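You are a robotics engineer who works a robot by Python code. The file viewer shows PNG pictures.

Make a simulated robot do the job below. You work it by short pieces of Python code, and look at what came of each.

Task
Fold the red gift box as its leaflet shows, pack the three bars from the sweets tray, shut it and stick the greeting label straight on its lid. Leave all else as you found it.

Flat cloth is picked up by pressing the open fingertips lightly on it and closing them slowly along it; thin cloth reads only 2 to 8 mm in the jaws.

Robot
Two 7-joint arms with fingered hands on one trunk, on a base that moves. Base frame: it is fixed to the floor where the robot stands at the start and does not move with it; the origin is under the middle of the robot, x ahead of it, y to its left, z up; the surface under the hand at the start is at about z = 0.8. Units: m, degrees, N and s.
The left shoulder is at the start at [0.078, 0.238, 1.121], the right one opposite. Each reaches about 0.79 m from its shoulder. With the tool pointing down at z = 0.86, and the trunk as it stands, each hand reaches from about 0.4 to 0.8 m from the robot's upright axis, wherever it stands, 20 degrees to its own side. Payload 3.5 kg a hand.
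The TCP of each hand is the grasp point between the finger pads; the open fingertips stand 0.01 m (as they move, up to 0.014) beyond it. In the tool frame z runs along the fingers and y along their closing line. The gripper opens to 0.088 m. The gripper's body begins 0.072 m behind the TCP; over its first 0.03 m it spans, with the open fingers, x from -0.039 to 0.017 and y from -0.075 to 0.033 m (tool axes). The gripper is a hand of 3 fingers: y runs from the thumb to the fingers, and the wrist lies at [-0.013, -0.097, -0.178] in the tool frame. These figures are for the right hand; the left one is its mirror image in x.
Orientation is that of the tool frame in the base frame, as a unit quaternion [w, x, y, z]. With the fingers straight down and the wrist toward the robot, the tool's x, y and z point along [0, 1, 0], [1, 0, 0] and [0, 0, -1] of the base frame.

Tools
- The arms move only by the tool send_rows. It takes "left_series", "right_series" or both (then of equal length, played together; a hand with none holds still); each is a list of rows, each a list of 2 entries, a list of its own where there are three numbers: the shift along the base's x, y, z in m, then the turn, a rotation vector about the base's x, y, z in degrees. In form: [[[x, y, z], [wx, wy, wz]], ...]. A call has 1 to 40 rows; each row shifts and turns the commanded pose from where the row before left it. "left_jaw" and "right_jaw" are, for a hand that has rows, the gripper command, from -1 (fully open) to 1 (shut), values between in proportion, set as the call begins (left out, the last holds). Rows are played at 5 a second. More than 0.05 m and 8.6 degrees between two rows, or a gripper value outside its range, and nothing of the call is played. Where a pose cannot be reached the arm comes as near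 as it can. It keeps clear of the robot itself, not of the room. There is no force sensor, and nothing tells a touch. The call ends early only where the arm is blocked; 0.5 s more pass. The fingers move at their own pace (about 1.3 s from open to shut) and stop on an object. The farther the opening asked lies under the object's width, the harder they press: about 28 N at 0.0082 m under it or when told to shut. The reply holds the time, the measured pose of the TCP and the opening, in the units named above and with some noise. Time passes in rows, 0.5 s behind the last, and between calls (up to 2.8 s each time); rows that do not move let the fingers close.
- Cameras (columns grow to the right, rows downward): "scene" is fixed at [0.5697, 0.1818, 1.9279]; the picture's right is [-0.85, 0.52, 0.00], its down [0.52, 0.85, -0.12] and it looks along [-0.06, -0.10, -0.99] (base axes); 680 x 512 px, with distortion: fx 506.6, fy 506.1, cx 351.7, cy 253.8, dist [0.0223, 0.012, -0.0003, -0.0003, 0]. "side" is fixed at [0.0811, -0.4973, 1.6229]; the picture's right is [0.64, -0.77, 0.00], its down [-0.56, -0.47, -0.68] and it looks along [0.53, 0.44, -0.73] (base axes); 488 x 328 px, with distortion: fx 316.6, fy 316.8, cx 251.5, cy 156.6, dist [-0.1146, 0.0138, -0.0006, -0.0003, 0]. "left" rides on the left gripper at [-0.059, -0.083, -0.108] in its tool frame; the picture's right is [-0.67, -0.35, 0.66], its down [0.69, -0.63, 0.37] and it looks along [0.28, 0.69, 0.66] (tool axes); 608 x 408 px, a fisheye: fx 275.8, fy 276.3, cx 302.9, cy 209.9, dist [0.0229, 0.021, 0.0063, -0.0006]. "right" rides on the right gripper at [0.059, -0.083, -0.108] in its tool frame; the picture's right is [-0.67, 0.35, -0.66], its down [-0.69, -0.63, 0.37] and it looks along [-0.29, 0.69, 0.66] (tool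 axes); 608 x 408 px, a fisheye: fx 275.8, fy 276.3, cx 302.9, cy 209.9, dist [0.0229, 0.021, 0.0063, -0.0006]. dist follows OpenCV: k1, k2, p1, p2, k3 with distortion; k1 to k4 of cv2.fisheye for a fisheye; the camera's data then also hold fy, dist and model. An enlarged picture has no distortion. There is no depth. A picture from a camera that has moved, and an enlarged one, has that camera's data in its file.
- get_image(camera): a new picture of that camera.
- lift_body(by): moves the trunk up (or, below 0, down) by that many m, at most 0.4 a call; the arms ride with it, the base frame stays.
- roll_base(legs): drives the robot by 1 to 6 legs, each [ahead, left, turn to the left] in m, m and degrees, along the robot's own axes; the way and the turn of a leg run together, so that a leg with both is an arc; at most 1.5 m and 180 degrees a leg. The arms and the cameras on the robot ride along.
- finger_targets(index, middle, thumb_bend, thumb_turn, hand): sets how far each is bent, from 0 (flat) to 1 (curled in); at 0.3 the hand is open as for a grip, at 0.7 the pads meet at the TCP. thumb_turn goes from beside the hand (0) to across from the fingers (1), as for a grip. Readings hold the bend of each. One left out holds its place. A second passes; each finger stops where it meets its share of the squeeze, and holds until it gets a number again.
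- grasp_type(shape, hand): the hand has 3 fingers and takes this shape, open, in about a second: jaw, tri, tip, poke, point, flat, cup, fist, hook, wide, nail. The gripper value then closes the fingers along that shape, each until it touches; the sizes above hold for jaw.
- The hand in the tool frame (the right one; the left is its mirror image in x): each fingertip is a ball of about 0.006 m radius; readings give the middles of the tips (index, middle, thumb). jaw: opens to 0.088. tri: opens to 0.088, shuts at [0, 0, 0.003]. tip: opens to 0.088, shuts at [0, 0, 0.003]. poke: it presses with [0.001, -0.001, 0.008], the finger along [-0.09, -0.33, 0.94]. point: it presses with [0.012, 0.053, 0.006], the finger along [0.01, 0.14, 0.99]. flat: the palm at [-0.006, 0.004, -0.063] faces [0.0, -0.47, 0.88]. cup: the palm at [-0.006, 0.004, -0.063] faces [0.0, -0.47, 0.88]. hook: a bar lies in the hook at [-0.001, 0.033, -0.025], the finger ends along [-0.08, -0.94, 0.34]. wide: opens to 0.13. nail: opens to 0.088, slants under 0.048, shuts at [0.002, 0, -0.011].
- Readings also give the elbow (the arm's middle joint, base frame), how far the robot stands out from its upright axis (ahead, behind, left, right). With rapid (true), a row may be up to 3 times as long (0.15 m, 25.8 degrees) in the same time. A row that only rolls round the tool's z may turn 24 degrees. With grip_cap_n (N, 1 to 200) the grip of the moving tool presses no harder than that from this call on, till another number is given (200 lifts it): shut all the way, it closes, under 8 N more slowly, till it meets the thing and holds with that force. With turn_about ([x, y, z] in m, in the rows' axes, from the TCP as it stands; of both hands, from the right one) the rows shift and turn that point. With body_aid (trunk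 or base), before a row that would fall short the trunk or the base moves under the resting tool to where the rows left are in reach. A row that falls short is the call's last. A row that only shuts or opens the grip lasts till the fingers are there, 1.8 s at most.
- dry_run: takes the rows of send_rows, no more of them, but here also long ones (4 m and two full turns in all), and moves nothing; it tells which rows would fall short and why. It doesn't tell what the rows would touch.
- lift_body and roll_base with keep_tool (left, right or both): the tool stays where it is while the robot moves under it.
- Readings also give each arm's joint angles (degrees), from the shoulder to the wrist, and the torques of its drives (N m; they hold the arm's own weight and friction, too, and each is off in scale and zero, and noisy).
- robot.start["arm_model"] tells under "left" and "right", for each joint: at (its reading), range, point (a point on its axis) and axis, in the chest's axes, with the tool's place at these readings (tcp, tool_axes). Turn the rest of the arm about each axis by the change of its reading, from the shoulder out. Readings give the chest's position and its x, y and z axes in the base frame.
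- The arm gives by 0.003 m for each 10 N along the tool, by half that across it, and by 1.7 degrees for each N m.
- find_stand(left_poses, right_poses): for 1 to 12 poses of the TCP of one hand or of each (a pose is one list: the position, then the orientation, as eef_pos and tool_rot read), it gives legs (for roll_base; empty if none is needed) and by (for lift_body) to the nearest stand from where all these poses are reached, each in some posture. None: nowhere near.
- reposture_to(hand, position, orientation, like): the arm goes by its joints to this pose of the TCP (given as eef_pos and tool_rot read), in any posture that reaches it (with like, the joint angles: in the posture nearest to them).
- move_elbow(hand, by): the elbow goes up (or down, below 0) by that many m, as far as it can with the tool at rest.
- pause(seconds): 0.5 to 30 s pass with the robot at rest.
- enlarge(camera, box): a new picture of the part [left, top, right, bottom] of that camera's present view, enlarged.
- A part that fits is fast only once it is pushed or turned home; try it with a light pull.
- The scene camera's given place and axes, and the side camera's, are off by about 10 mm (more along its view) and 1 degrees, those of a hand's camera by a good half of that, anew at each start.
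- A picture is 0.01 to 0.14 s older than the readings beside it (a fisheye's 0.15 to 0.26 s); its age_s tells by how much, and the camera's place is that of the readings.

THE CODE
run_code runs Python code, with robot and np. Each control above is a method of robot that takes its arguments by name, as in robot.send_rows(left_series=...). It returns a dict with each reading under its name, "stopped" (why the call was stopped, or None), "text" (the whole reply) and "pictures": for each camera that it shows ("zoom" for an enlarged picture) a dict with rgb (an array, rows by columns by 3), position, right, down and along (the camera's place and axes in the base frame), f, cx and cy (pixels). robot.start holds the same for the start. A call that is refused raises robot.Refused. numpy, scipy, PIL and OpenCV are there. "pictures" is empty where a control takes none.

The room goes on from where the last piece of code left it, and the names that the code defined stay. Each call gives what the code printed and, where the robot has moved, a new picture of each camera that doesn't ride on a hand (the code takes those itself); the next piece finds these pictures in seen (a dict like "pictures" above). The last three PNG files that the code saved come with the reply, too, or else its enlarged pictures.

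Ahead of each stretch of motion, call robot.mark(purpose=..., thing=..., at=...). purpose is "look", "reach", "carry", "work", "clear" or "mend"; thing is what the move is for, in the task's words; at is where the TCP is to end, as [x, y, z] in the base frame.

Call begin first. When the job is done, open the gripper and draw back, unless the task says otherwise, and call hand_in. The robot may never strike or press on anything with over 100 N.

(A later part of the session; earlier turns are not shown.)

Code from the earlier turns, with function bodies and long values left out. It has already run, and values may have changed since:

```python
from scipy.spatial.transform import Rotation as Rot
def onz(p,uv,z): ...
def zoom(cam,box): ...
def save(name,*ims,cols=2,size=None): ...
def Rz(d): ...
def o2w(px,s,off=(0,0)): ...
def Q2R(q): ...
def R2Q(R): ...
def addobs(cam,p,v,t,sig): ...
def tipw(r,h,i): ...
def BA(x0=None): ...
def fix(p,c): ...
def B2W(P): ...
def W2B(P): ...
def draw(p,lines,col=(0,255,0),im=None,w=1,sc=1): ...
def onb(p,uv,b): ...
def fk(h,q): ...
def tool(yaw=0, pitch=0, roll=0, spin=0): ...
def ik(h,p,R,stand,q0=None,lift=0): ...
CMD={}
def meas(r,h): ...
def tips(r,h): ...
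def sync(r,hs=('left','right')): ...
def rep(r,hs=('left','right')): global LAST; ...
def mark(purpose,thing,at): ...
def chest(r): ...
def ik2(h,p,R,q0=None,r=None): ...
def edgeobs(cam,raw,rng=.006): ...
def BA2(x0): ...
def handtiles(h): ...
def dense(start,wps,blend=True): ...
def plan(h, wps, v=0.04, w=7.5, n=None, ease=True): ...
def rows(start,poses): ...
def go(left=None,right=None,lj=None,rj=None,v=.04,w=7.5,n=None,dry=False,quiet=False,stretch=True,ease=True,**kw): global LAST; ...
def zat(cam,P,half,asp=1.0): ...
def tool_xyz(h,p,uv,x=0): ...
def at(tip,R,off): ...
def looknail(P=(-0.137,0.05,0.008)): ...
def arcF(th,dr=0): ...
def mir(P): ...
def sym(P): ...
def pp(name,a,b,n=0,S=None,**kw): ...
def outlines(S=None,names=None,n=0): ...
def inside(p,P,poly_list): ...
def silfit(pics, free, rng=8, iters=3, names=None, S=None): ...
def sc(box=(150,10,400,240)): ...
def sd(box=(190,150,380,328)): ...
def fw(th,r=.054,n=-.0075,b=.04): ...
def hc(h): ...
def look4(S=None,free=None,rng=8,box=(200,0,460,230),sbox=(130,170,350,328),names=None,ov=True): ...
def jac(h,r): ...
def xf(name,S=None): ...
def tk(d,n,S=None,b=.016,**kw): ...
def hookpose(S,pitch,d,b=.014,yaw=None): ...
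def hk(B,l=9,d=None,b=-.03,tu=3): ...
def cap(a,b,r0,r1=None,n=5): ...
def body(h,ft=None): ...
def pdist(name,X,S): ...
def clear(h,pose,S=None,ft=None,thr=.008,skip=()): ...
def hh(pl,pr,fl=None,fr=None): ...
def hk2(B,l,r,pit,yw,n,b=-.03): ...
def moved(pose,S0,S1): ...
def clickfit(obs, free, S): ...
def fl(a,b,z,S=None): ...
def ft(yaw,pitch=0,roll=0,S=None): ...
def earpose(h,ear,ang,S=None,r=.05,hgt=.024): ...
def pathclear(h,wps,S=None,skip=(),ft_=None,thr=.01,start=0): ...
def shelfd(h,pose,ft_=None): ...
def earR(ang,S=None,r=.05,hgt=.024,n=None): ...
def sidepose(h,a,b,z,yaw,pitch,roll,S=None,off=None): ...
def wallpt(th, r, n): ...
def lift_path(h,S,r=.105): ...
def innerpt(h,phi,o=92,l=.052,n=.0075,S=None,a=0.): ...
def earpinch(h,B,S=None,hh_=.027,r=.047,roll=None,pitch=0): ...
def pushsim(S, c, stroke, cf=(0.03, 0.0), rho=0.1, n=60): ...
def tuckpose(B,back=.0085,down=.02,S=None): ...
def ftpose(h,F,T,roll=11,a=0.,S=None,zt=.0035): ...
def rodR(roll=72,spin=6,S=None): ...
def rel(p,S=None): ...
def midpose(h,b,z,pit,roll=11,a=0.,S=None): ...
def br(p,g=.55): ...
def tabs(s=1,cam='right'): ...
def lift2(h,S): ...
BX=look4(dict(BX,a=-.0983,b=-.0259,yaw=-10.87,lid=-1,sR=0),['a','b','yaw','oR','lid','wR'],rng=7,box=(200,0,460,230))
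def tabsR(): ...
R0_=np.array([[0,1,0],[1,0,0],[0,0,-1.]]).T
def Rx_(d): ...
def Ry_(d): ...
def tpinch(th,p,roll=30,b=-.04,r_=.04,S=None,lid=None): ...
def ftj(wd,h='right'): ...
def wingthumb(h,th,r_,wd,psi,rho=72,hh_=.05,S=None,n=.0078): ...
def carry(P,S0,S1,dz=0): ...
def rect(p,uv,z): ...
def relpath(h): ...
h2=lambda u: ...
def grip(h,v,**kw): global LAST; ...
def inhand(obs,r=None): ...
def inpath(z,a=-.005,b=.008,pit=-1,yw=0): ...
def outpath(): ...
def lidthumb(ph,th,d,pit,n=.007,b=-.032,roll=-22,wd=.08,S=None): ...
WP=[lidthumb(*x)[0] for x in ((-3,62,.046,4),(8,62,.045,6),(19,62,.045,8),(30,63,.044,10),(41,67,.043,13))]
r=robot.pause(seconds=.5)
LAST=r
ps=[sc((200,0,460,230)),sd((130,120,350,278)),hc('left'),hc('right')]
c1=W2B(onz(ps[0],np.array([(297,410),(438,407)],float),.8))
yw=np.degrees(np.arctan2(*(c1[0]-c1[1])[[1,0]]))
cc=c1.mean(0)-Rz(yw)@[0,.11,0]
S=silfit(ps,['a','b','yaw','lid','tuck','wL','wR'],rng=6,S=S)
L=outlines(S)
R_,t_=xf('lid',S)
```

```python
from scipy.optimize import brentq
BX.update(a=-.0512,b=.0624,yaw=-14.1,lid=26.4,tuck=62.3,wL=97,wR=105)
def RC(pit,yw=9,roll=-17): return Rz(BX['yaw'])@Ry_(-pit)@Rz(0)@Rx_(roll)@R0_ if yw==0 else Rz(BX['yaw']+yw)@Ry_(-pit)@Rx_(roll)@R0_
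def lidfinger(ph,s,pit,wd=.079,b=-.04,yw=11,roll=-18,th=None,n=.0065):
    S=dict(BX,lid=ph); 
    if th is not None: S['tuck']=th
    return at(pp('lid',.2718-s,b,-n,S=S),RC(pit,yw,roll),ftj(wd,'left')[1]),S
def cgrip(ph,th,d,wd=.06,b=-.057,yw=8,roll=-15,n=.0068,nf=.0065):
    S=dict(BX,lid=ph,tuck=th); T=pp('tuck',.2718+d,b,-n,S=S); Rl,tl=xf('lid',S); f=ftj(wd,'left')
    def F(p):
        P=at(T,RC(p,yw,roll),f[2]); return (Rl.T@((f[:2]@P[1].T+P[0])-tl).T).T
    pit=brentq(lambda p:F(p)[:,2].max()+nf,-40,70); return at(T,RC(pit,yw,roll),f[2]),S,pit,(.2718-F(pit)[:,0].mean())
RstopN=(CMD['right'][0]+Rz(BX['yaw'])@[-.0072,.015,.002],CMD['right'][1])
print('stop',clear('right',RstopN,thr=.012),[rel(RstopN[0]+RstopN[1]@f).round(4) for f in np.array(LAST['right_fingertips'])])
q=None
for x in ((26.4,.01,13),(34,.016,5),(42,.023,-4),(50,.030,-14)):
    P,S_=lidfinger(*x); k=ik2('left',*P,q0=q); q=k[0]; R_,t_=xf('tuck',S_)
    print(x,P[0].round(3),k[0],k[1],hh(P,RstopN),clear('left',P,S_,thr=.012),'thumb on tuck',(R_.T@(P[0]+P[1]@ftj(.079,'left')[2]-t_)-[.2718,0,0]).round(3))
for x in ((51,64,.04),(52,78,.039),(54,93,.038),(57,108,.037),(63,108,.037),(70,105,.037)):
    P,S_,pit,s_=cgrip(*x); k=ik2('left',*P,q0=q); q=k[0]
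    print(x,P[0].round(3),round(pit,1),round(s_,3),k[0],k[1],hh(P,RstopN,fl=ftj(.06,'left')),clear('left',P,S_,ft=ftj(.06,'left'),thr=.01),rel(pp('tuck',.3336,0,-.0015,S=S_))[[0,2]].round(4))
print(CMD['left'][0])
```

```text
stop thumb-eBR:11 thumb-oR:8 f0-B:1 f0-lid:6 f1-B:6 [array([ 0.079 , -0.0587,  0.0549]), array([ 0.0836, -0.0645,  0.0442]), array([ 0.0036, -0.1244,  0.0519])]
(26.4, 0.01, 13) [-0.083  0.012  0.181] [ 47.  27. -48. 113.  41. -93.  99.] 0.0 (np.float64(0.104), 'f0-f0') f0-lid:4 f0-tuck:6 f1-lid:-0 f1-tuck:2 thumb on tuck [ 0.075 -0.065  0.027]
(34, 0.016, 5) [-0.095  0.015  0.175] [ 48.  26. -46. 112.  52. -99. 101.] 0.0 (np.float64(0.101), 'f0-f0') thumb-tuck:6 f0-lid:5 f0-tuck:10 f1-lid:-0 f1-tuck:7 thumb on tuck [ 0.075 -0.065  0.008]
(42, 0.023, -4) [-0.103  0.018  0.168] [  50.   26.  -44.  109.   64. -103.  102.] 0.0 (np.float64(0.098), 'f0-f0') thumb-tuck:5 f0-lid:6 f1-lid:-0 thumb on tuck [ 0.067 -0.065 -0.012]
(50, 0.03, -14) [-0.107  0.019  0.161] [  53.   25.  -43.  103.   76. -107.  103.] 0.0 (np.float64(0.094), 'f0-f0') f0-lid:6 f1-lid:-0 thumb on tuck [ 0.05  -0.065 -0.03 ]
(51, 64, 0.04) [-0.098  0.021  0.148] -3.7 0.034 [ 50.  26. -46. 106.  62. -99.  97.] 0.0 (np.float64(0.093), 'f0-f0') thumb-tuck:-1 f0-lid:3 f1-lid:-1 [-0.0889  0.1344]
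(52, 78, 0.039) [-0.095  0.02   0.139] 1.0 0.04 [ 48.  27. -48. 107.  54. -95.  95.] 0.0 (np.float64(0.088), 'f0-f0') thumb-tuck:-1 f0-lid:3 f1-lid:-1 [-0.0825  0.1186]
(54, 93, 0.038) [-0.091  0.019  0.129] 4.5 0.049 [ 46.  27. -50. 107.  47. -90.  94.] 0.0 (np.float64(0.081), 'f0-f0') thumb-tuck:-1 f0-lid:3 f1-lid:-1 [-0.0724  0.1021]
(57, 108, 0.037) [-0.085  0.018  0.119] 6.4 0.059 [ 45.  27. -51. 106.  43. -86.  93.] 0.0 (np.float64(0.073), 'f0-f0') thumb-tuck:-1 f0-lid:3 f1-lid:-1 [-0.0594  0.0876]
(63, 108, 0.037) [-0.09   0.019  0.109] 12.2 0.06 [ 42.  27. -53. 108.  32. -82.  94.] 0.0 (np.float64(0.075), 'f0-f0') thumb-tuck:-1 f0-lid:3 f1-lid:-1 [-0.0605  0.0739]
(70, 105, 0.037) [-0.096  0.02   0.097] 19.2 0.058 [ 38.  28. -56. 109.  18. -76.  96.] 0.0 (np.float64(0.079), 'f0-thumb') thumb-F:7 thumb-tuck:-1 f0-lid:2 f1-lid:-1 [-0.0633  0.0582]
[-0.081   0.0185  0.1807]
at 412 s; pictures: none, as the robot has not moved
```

```python
WP=[lidfinger(*x,b=-.036)[0] for x in ((33,.013,4),(41,.018,-5),(50,.027,-11))]
for x,w_ in zip((33,41,50),WP): print(clear('left',w_,dict(BX,lid=x),thr=.012))
mark('work','lid of the gift box',WP[-1][0])
go(left=WP,right=[RstopN],v=.008,w=5,stretch=True)
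S=look4(dict(BX,lid=50),['a','b','yaw','lid','tuck'],rng=10,sbox=(130,120,350,278))
R_,t_=xf('tuck',S); print(np.round(R_.T@(tips(LAST,'left')[2]-t_)-[.2718,0,0],4))
R_,t_=xf('lid',S); print([np.round(R_.T@(p-t_)-[.2718,0,0],4) for p in tips(LAST,'left')[:2]])
```

```text
thumb-tuck:8 f0-lid:5 f0-tuck:9 f1-lid:-0 f1-tuck:5
thumb-tuck:10 f0-lid:6 f1-lid:-0 f1-tuck:11
f0-lid:6 f1-lid:-0
t 414.1 stopped None
  left p [-0.1083  0.0251  0.1602] err mm [ 0.9  1.6 -0.2] deg [ 0.2 -0.4 -0.1] w 0.078 bend [0.34, 0.35, 0.33, 0.98] 
    tips [[-0.064, 0.0178, 0.1504], [-0.0645, 0.0302, 0.1466], [-0.1535, 0.0265, 0.167]] 
    q [50.6, 26.2, -43.0, 106.9, 71.8, -106.9, 103.4] tq [10.99, 1.72, 4.1, 2.33, 0.19, -0.04, 0.01] elbow [-0.29  0.34  0.24]
  right p [-0.0301 -0.0413  0.0512] err mm [ 2.1 -2.4 -2. ] deg [ 0.5  0.4 -0.1] w 0.0879 bend [0.3, 0.3, 0.33, 0.97] 
    tips [[0.0133, -0.0162, 0.0529], [0.0162, -0.0229, 0.0421], [-0.076, -0.0614, 0.05]] 
    q [81.0, 36.5, -121.0, 64.3, 34.4, 34.5, 99.4] tq [12.51, 2.99, 3.97, -0.57, 0.05, 0.41, -0.12] elbow [-0.23 -0.3   0.37]
430 pts, med mm 0.73 {'a': -0.0567, 'b': 0.0636, 'yaw': -13.7049, 'lid': 46.7207, 'tuck': 51.7302}
[ 0.0599 -0.059  -0.0092]
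[array([-0.0304, -0.0462, -0.0098]), array([-0.0306, -0.0342, -0.0048])]
at 414 s; pictures: scene, side, h.png
```

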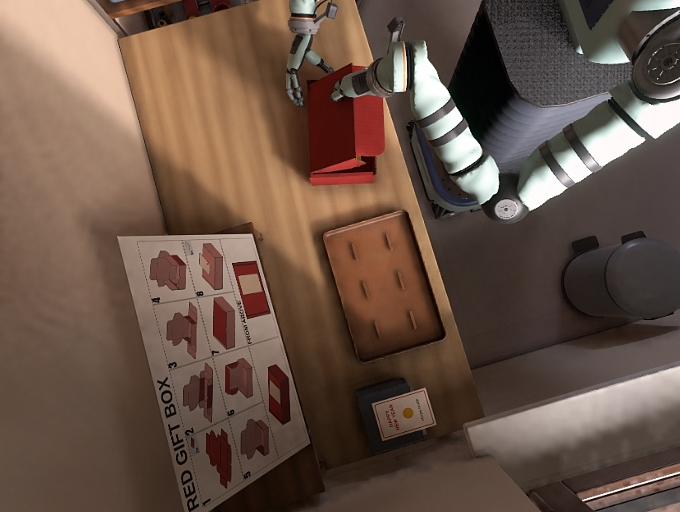

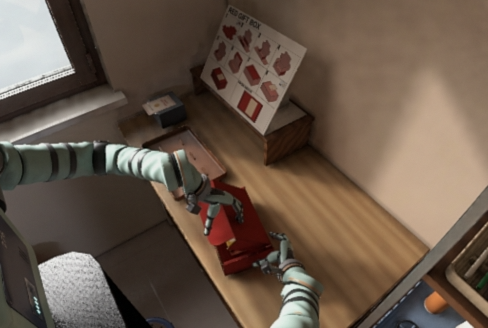

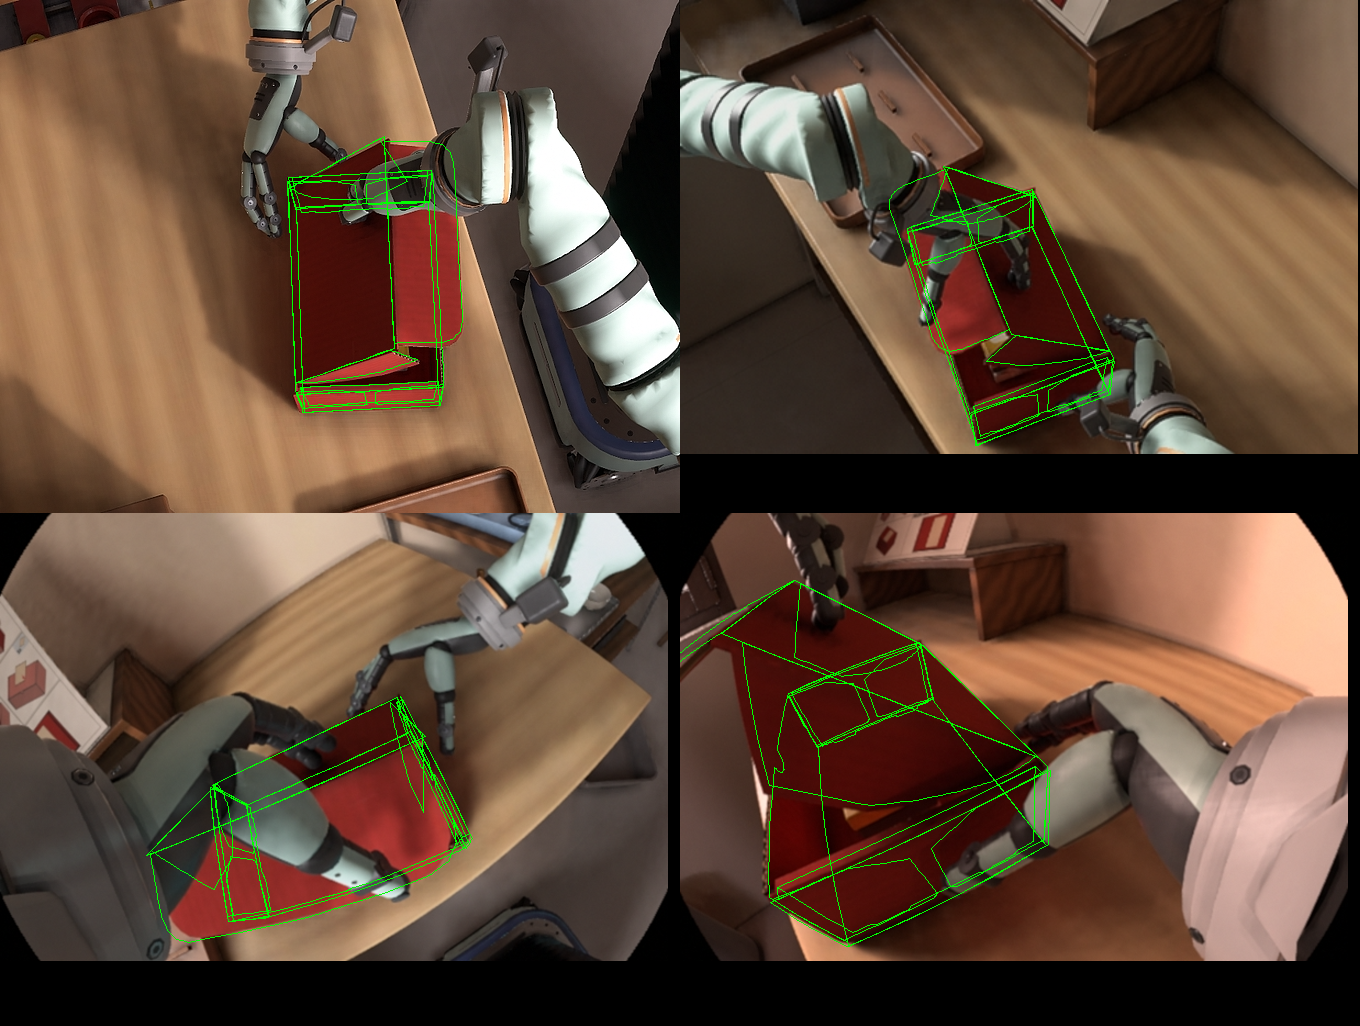

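```python
BX.update(a=-.0565,b=.0635,yaw=-13.8,lid=47,tuck=58)
RstopN=(CMD['right'][0]+Rz(BX['yaw'])@[-.0065,0,0],CMD['right'][1])
go(left=[cgrip(47.5,57,.037,n=.008)[0]],right=[RstopN],lj=-.36,n=3,quiet=True)
WP=[cgrip(*x)[0] for x in ((49,70,.037),(51,84,.037),(53.5,97,.036),(56,108,.036))]
go(left=WP,v=.007,w=4)
S=look4(dict(BX,lid=56,tuck=108),['a','b','yaw','lid','tuck'],rng=10,sbox=(130,140,350,298))
R_,t_=xf('tuck',S); print(np.round(R_.T@(tips(LAST,'left')[2]-t_)-[.2718,0,0],4))
R_,t_=xf('lid',S); print([np.round(R_.T@(p-t_)-[.2718,0,0],4) for p in tips(LAST,'left')[:2]])
```

```text
t 417.9 stopped None
  left p [-0.0898  0.0214  0.1197] err mm [-0.7  2.9 -1.1] deg [0.2 0.2 0. ] w 0.0637 bend [0.42, 0.43, 0.4, 0.99] 
    tips [[-0.0551, 0.0115, 0.1194], [-0.0525, 0.0253, 0.1167], [-0.1302, 0.0249, 0.1148]] 
    q [44.6, 25.8, -49.1, 106.8, 45.5, -90.1, 93.3] tq [10.51, 2.52, 4.61, 2.59, -0.55, -0.04, 0.01] elbow [-0.32  0.34  0.22]
440 pts, med mm 1.05 {'a': -0.0545, 'b': 0.0631, 'yaw': -13.2765, 'lid': 59.4196, 'tuck': 108.6631}
[ 0.0311 -0.0546 -0.0147]
[array([-0.058 , -0.0504, -0.0104]), array([-0.0588, -0.0364, -0.0077])]
at 418 s; pictures: scene, side, h.png
```

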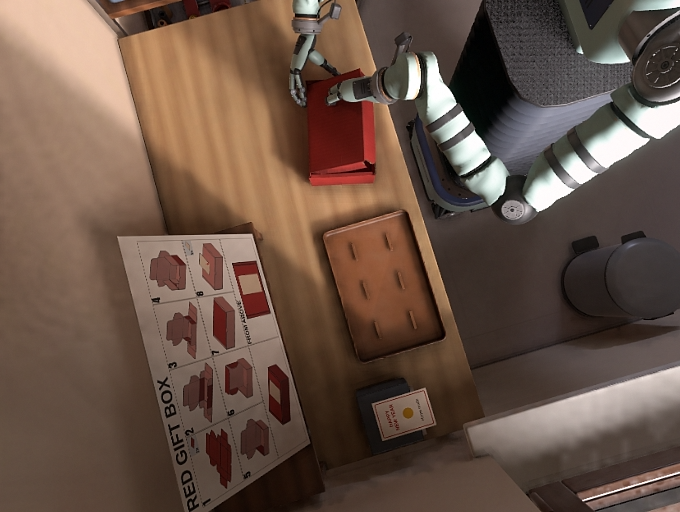

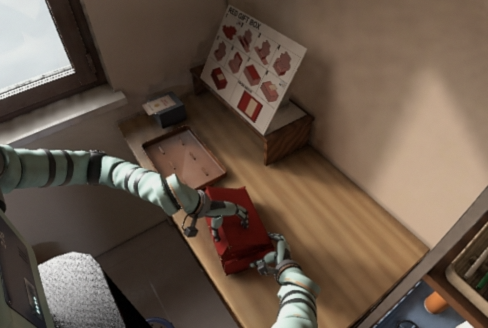

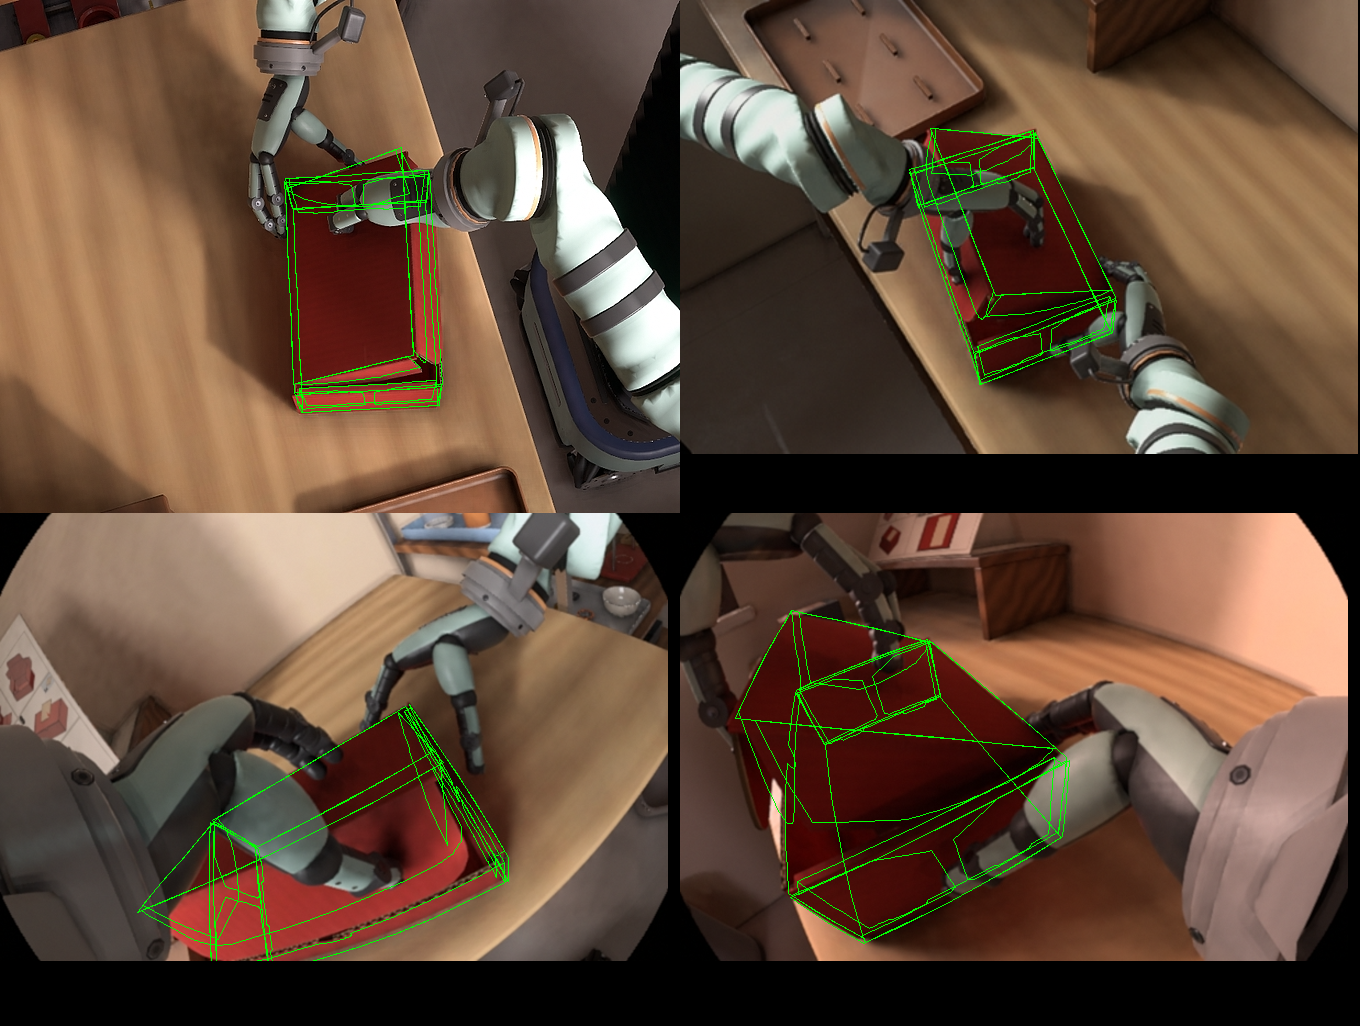

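```python
ps=[sc((200,0,460,230)),sd((130,140,350,298)),hc('left'),hc('right')]
S=silfit(ps,['tuck'],rng=6,S=dict(S,tuck=94),names=['tuck']); 
z1=fix(zoom('left',(330,260,490,400)),'left'); z2=fix(zoom('right',(20,130,200,350)),'right'); z3=zat('scene',fl(-.07,.09,.08,S),14); z4=zat('side',fl(-.07,-.08,.08,S),16)
L=outlines(S); save('raw.png',draw(z1,L),draw(br(z2),L) if False else draw(z2,L),draw(z3,L),draw(z4,L),cols=2)
R_,t_=xf('tuck',S); print(np.round(R_.T@(tips(LAST,'left')[2]-t_)-[.2718,0,0],4))
```

```text
41 pts, med mm 0.83 {'tuck': 93.6287}
[ 0.0339 -0.0546 -0.0061]
at 418 s; pictures: raw.png
```

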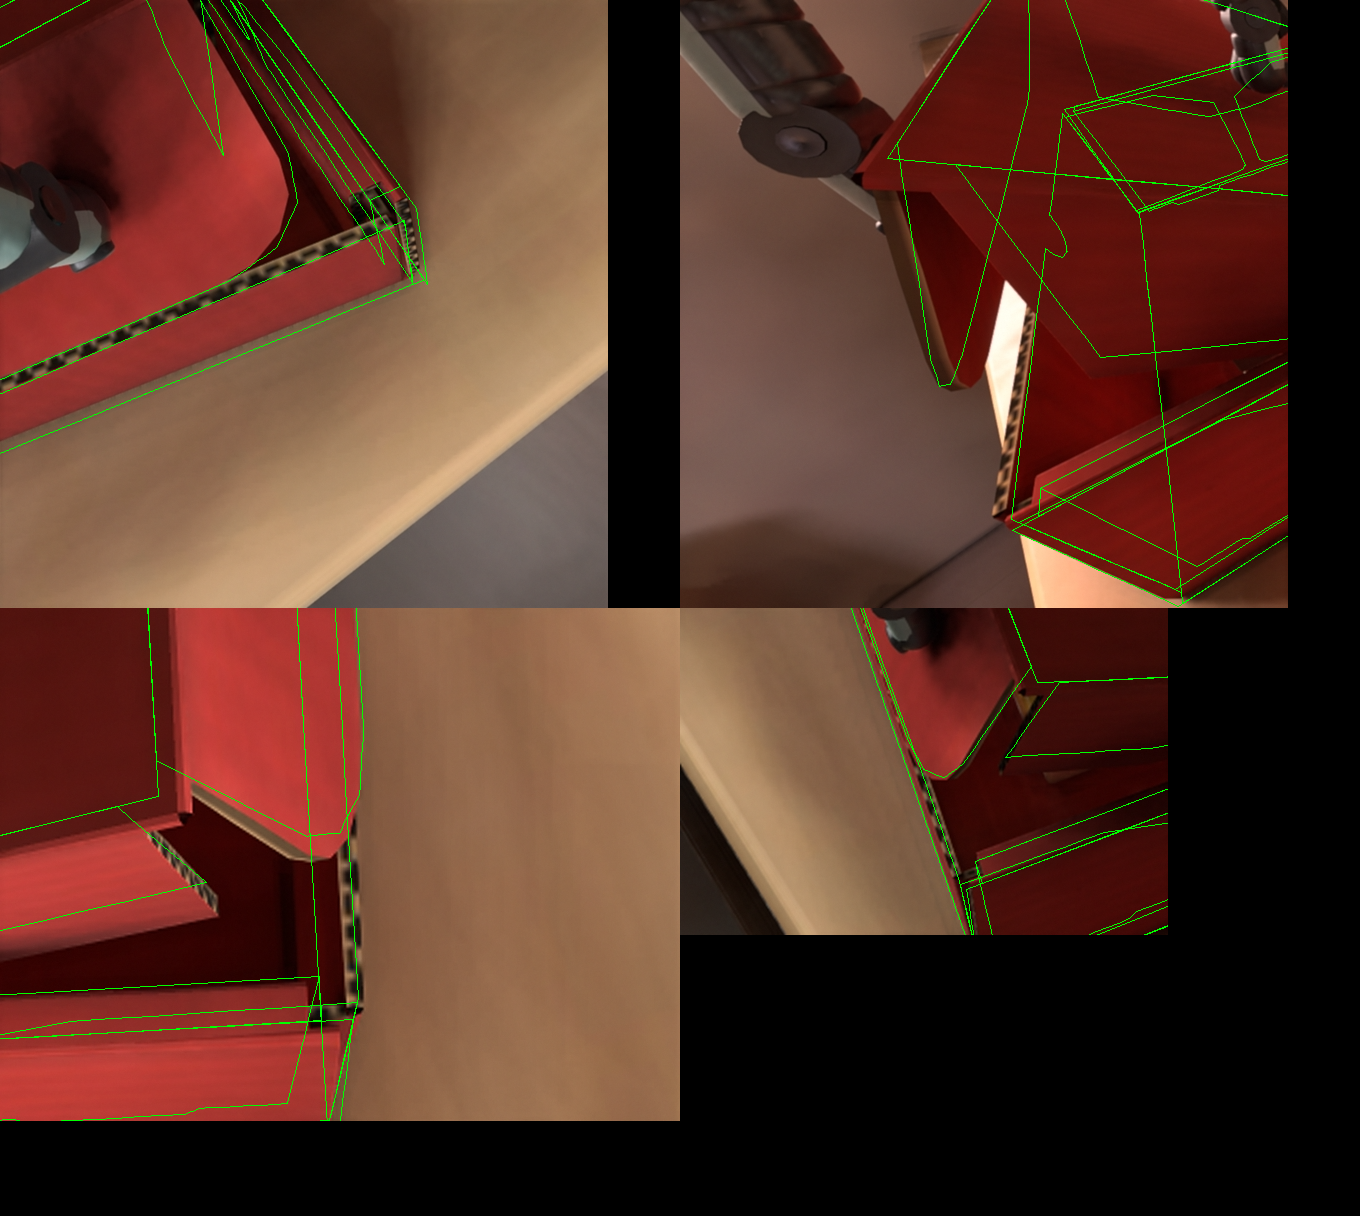

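```python
BX.update(a=-.0548,b=.063,yaw=-13.4,lid=60.5,tuck=95)
def thumbto(ph,th,d,dpit=0,b=-.055,n=.0065):
    S=dict(BX,lid=ph,tuck=th); T=pp('tuck',.2718+d,b,-n,S=S); p,R=meas(LAST,'left'); f=np.array(LAST['left_fingertips'])
    Rn=Rz(BX['yaw'])@Ry_(-dpit)@Rz(-BX['yaw'])@CMD['left'][1]; err=p-CMD['left'][0]
    P=(T-Rn@f[2]-err,Rn); Rl,tl=xf('lid',S); print('move',((P[0]-CMD['left'][0])*1000).round(1),'fingers on lid',(Rl.T@((f[:2]@Rn.T+P[0]+err)-tl).T).T.round(4)[:,[0,2]].tolist(),'tip',rel(pp('tuck',.3336,0,-.0015,S=S))[[0,2]].round(4))
    return P
P=thumbto(60,111,.033,dpit=1)
go(left=[P],n=4)
ps=[sc((200,0,460,230)),sd((130,140,350,298)),hc('left'),hc('right')]
S=silfit(ps,['a','b','yaw','lid','tuck'],rng=6,S=dict(BX,lid=60,tuck=108))
z1=fix(zoom('left',(330,260,490,400)),'left'); z2=fix(zoom('right',(20,130,200,350)),'right'); z3=zat('scene',fl(-.07,.09,.08,S),14); z4=zat('side',fl(-.07,-.08,.08,S),16)
L=outlines(S); save('raw.png',z1,br(z2),draw(z3,L),draw(z4,L),cols=2)
R_,t_=xf('tuck',S); print(np.round(R_.T@(tips(LAST,'left')[2]-t_)-[.2718,0,0],4))
```

```text
move [ 7.5 -2.3 -4.7] fingers on lid [[0.2046, -0.0121], [0.2038, -0.0094]] tip [-0.057  0.08 ]
t 419.3 stopped None
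  left p [-0.0819  0.0178  0.1146] err mm [-0.3  1.6 -1.4] deg [ 0.1  0.1 -0. ] w 0.0614 bend [0.42, 0.43, 0.42, 0.99] 
    tips [[-0.0472, 0.0078, 0.115], [-0.0446, 0.0216, 0.1123], [-0.1185, 0.022, 0.1091]] 
    q [44.6, 25.5, -49.5, 105.1, 43.3, -87.1, 92.2] tq [10.72, 2.6, 5.27, 2.04, -0.84, 0.0, 0.03] elbow [-0.31  0.34  0.22]
379 pts, med mm 0.65 {'a': -0.0528, 'b': 0.0631, 'yaw': -13.0627, 'lid': 59.5645, 'tuck': 108.3658}
[ 0.0339 -0.0548 -0.0032]
at 419 s; pictures: scene, side, raw.png
```

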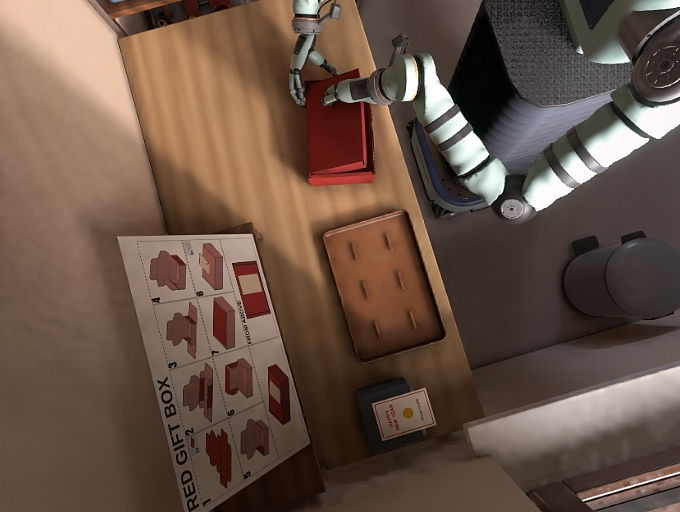

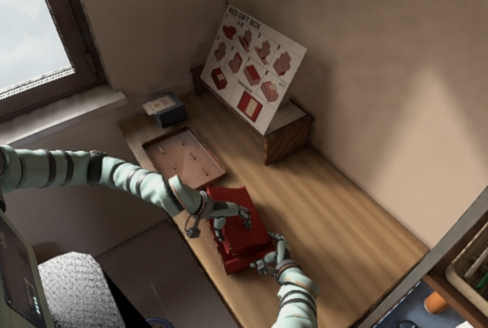

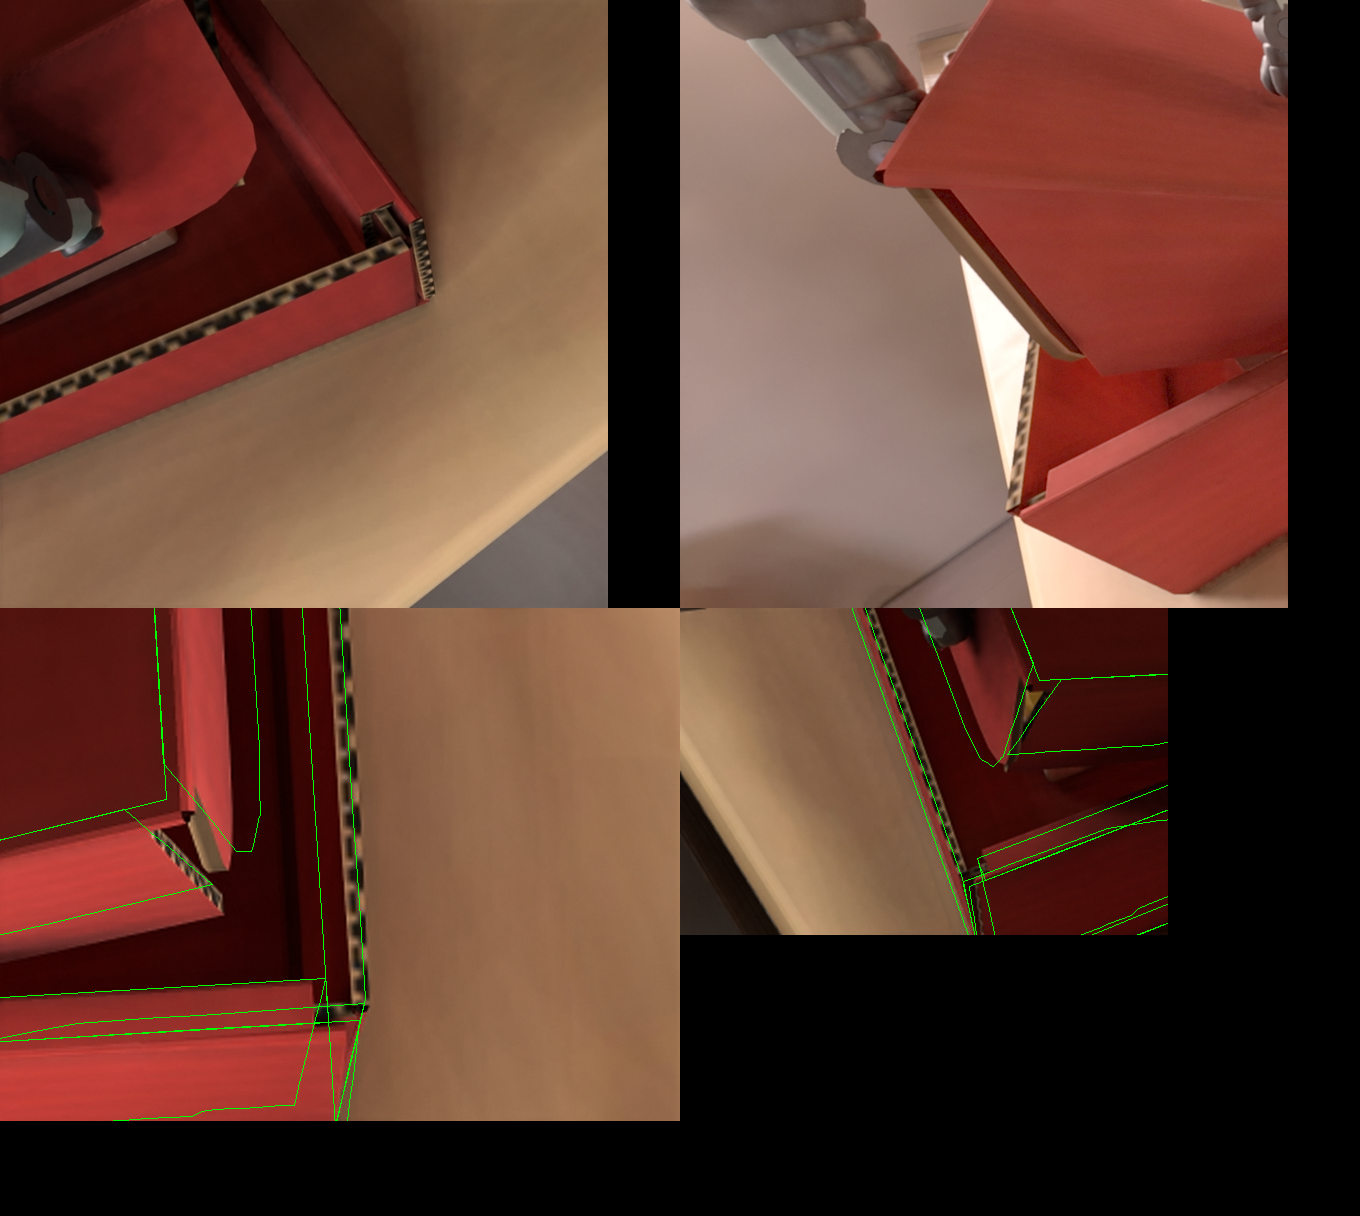

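```python
BX.update(a=-.0535,b=.0632,yaw=-13.2,lid=61,tuck=113)
hg=pp('lid',.1368,0); ax=Rz(BX['yaw'])@np.array([0,-1.,0])
def about(P,deg,c,ax):
    Rr=Rot.from_rotvec(np.radians(deg)*ax).as_matrix(); return (c+Rr@(P[0]-c),Rr@P[1])
f=np.array(LAST['left_fingertips']); T0=CMD['left'][0]+CMD['left'][1]@f[2]
Pa=about(CMD['left'],-2.5,T0,ax)
WP=[about(Pa,d,hg,ax) for d in (4,8,11.5)]
for w_,ph in zip(WP,(65,69,72.5)): print(rel(w_[0]+w_[1]@f[2]).round(4),clear('left',w_,dict(BX,lid=ph),thr=.008))
go(left=WP,v=.007,w=4)
ps=[sc((200,0,460,230)),sd((130,140,350,298)),hc('left'),hc('right')]
S=silfit(ps,['a','b','yaw','lid'],rng=6,S=dict(BX,lid=72,tuck=112))
z1=fix(zoom('left',(330,260,490,400)),'left'); z2=fix(zoom('right',(20,130,200,350)),'right'); z3=zat('scene',fl(-.07,.09,.08,S),14); z4=zat('side',fl(-.07,-.08,.08,S),16)
L=outlines(S); save('raw.png',z1,br(z2),draw(z3,L),draw(z4,L),cols=2)
R_,t_=xf('lid',S); print([np.round(R_.T@(p-t_)-[.2718,0,0],4) for p in tips(LAST,'left')])
```

```text
[-0.0558 -0.0564  0.1017] thumb-lid:3 thumb-tuck:-3 f0-lid:4 f1-lid:1
[-0.0577 -0.0564  0.0928] thumb-lid:3 thumb-tuck:-3 f0-lid:4 f1-lid:1
[-0.0589 -0.0564  0.0849] thumb-lid:3 thumb-tuck:-3 f0-lid:4 f1-lid:1
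t 420.8 stopped None
  left p [-0.089   0.0193  0.0956] err mm [-0.6  1.5 -0.5] deg [ 0.2 -0.1  0.2] w 0.0619 bend [0.42, 0.42, 0.42, 0.99] 
    tips [[-0.0548, 0.0096, 0.1017], [-0.0515, 0.0237, 0.0993], [-0.1243, 0.0232, 0.0844]] 
    q [38.6, 26.6, -52.9, 107.7, 26.0, -77.6, 92.9] tq [10.42, 2.28, 5.29, 2.36, -0.74, 0.06, 0.05] elbow [-0.34  0.35  0.2 ]
377 pts, med mm 0.66 {'a': -0.0523, 'b': 0.0628, 'yaw': -13.2225, 'lid': 69.3991}
[array([-0.0663, -0.0524, -0.0067]), array([-0.0672, -0.0378, -0.0044]), array([-0.0074, -0.055 ,  0.0362])]
at 421 s; pictures: scene, side, raw.png
```

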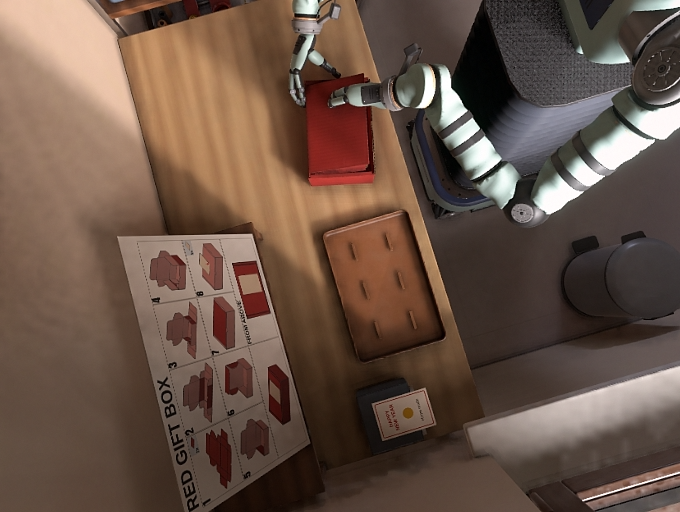

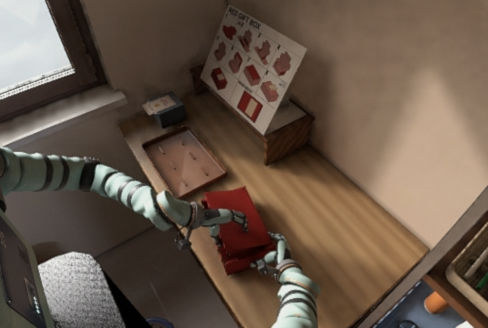

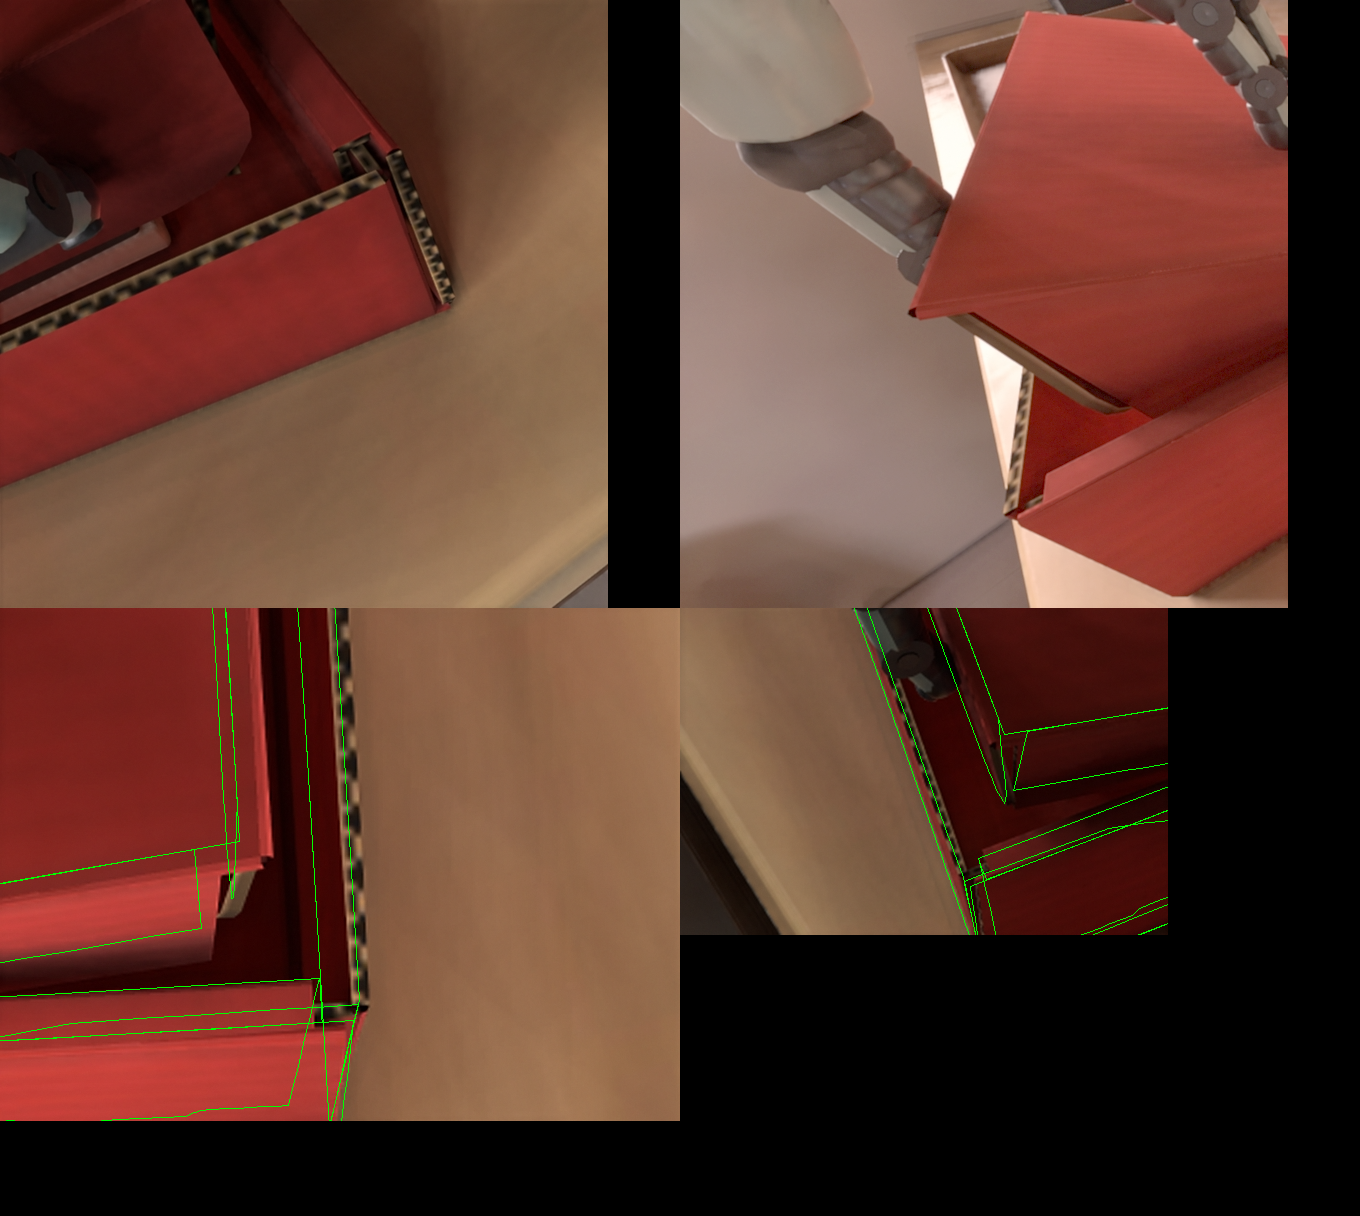

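```python
BX.update(a=-.0528,b=.063,yaw=-13.2,lid=70.5,tuck=112)
f=np.array(LAST['left_fingertips']); err=meas(LAST,'left')[0]-CMD['left'][0]; R00=CMD['left'][1]
yv=Rz(-BX['yaw'])@R00[:,1]; pit0=np.degrees(np.arcsin(yv[2])); print('pitch now',pit0)
def fingeron(ph,s,pit,n=.0062,b=-.038):
    S=dict(BX,lid=ph); Rn=Rz(BX['yaw'])@Ry_(-(pit-pit0))@Rz(-BX['yaw'])@R00
    return (pp('lid',.2718-s,b,-n,S=S)-Rn@f[1]-err,Rn),S
STG=((72,.064,9),(75,.054,2),(81,.04,-1),(87,.028,0),(92,.022,2))
for x in STG:
    P,S_=fingeron(*x); S_['tuck']=float(np.interp(x[0],[72,80,92],[104,95,90])); print(x,rel(P[0]+err+P[1]@f[2]).round(4),clear('left',(P[0]+err,P[1]),S_,thr=.009),hh(P,CMD['right']))
go(left=[fingeron(*x)[0] for x in STG],v=.008,w=4,dry=True)
```

```text
pitch now 14.391591047662951
(72, 0.064, 9) [-0.0659 -0.055   0.0911] thumb-lid:6 thumb-tuck:-0 f0-lid:1 f1-lid:-1 (np.float64(0.068), 'f0-f0')
(75, 0.054, 2) [-0.0774 -0.055   0.0994] f0-lid:1 f1-lid:-1 (np.float64(0.074), 'f0-thumb')
(81, 0.04, -1) [-0.0936 -0.055   0.0977] f0-lid:1 f1-lid:-1 (np.float64(0.073), 'f0-thumb')
(87, 0.028, 0) [-0.1076 -0.055   0.0877] f0-lid:1 f1-lid:-1 (np.float64(0.073), 'f0-thumb')
(92, 0.022, 2) [-0.1146 -0.055   0.0758] f0-lid:1 f1-lid:-1 (np.float64(0.072), 'f0-thumb')
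10 rows: every row is in reach
at 421 s; pictures: scene, side
```

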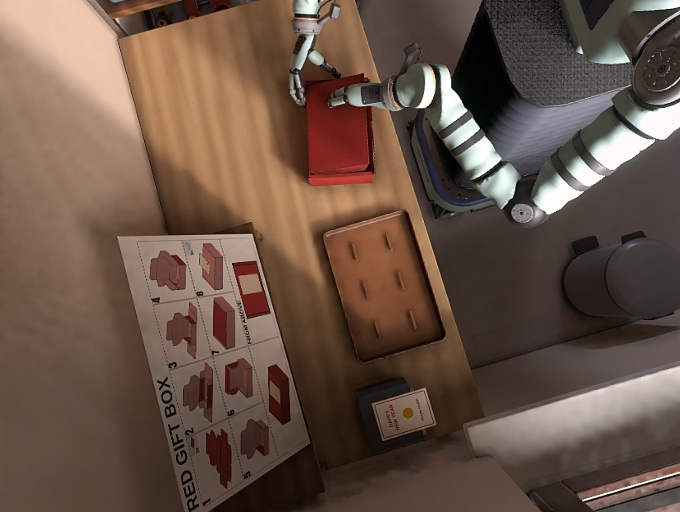

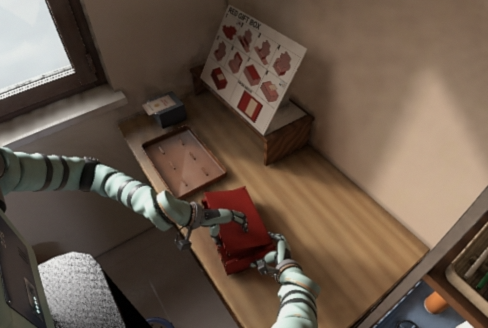

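```python
go(left=[fingeron(*x)[0] for x in STG[:3]],v=.008,w=4)
ps=[sc((200,0,460,230)),sd((130,140,350,298)),hc('left'),hc('right')]
S=silfit(ps,['a','b','yaw','lid'],rng=8,S=dict(BX,lid=80,tuck=95))
z1=fix(zoom('left',(230,160,530,408)),'left'); z2=fix(zoom('right',(20,130,200,350)),'right'); z3=zat('scene',fl(0,0,.08,S),60); z4=zat('side',fl(-.04,-.04,.08,S),40)
L=outlines(S); save('raw.png',z1,br(z2),draw(z3,L),br(z4),cols=2)
R_,t_=xf('lid',S); print([np.round(R_.T@(p-t_)-[.2718,0,0],4) for p in tips(LAST,'left')])
```

```text
t 422.7 stopped None
  left p [-0.1175  0.0266  0.0997] err mm [1.5 1.7 0. ] deg [-0.  -0.2 -0.1] w 0.0592 bend [0.42, 0.47, 0.42, 0.99] 
    tips [[-0.083, 0.0167, 0.0962], [-0.0859, 0.0317, 0.0943], [-0.1532, 0.0291, 0.0965]] 
    q [41.0, 25.5, -48.7, 109.4, 48.8, -94.8, 94.4] tq [9.34, 0.56, 4.3, 3.0, 0.06, 0.11, 0.08] elbow [-0.33  0.34  0.2 ]
465 pts, med mm 0.76 {'a': -0.0573, 'b': 0.0637, 'yaw': -14.6496, 'lid': 79.8944}
[array([-0.0476, -0.052 , -0.0091]), array([-0.0415, -0.0382, -0.0058]), array([ 0.022 , -0.0577,  0.0052])]
at 423 s; pictures: scene, side, raw.png
```

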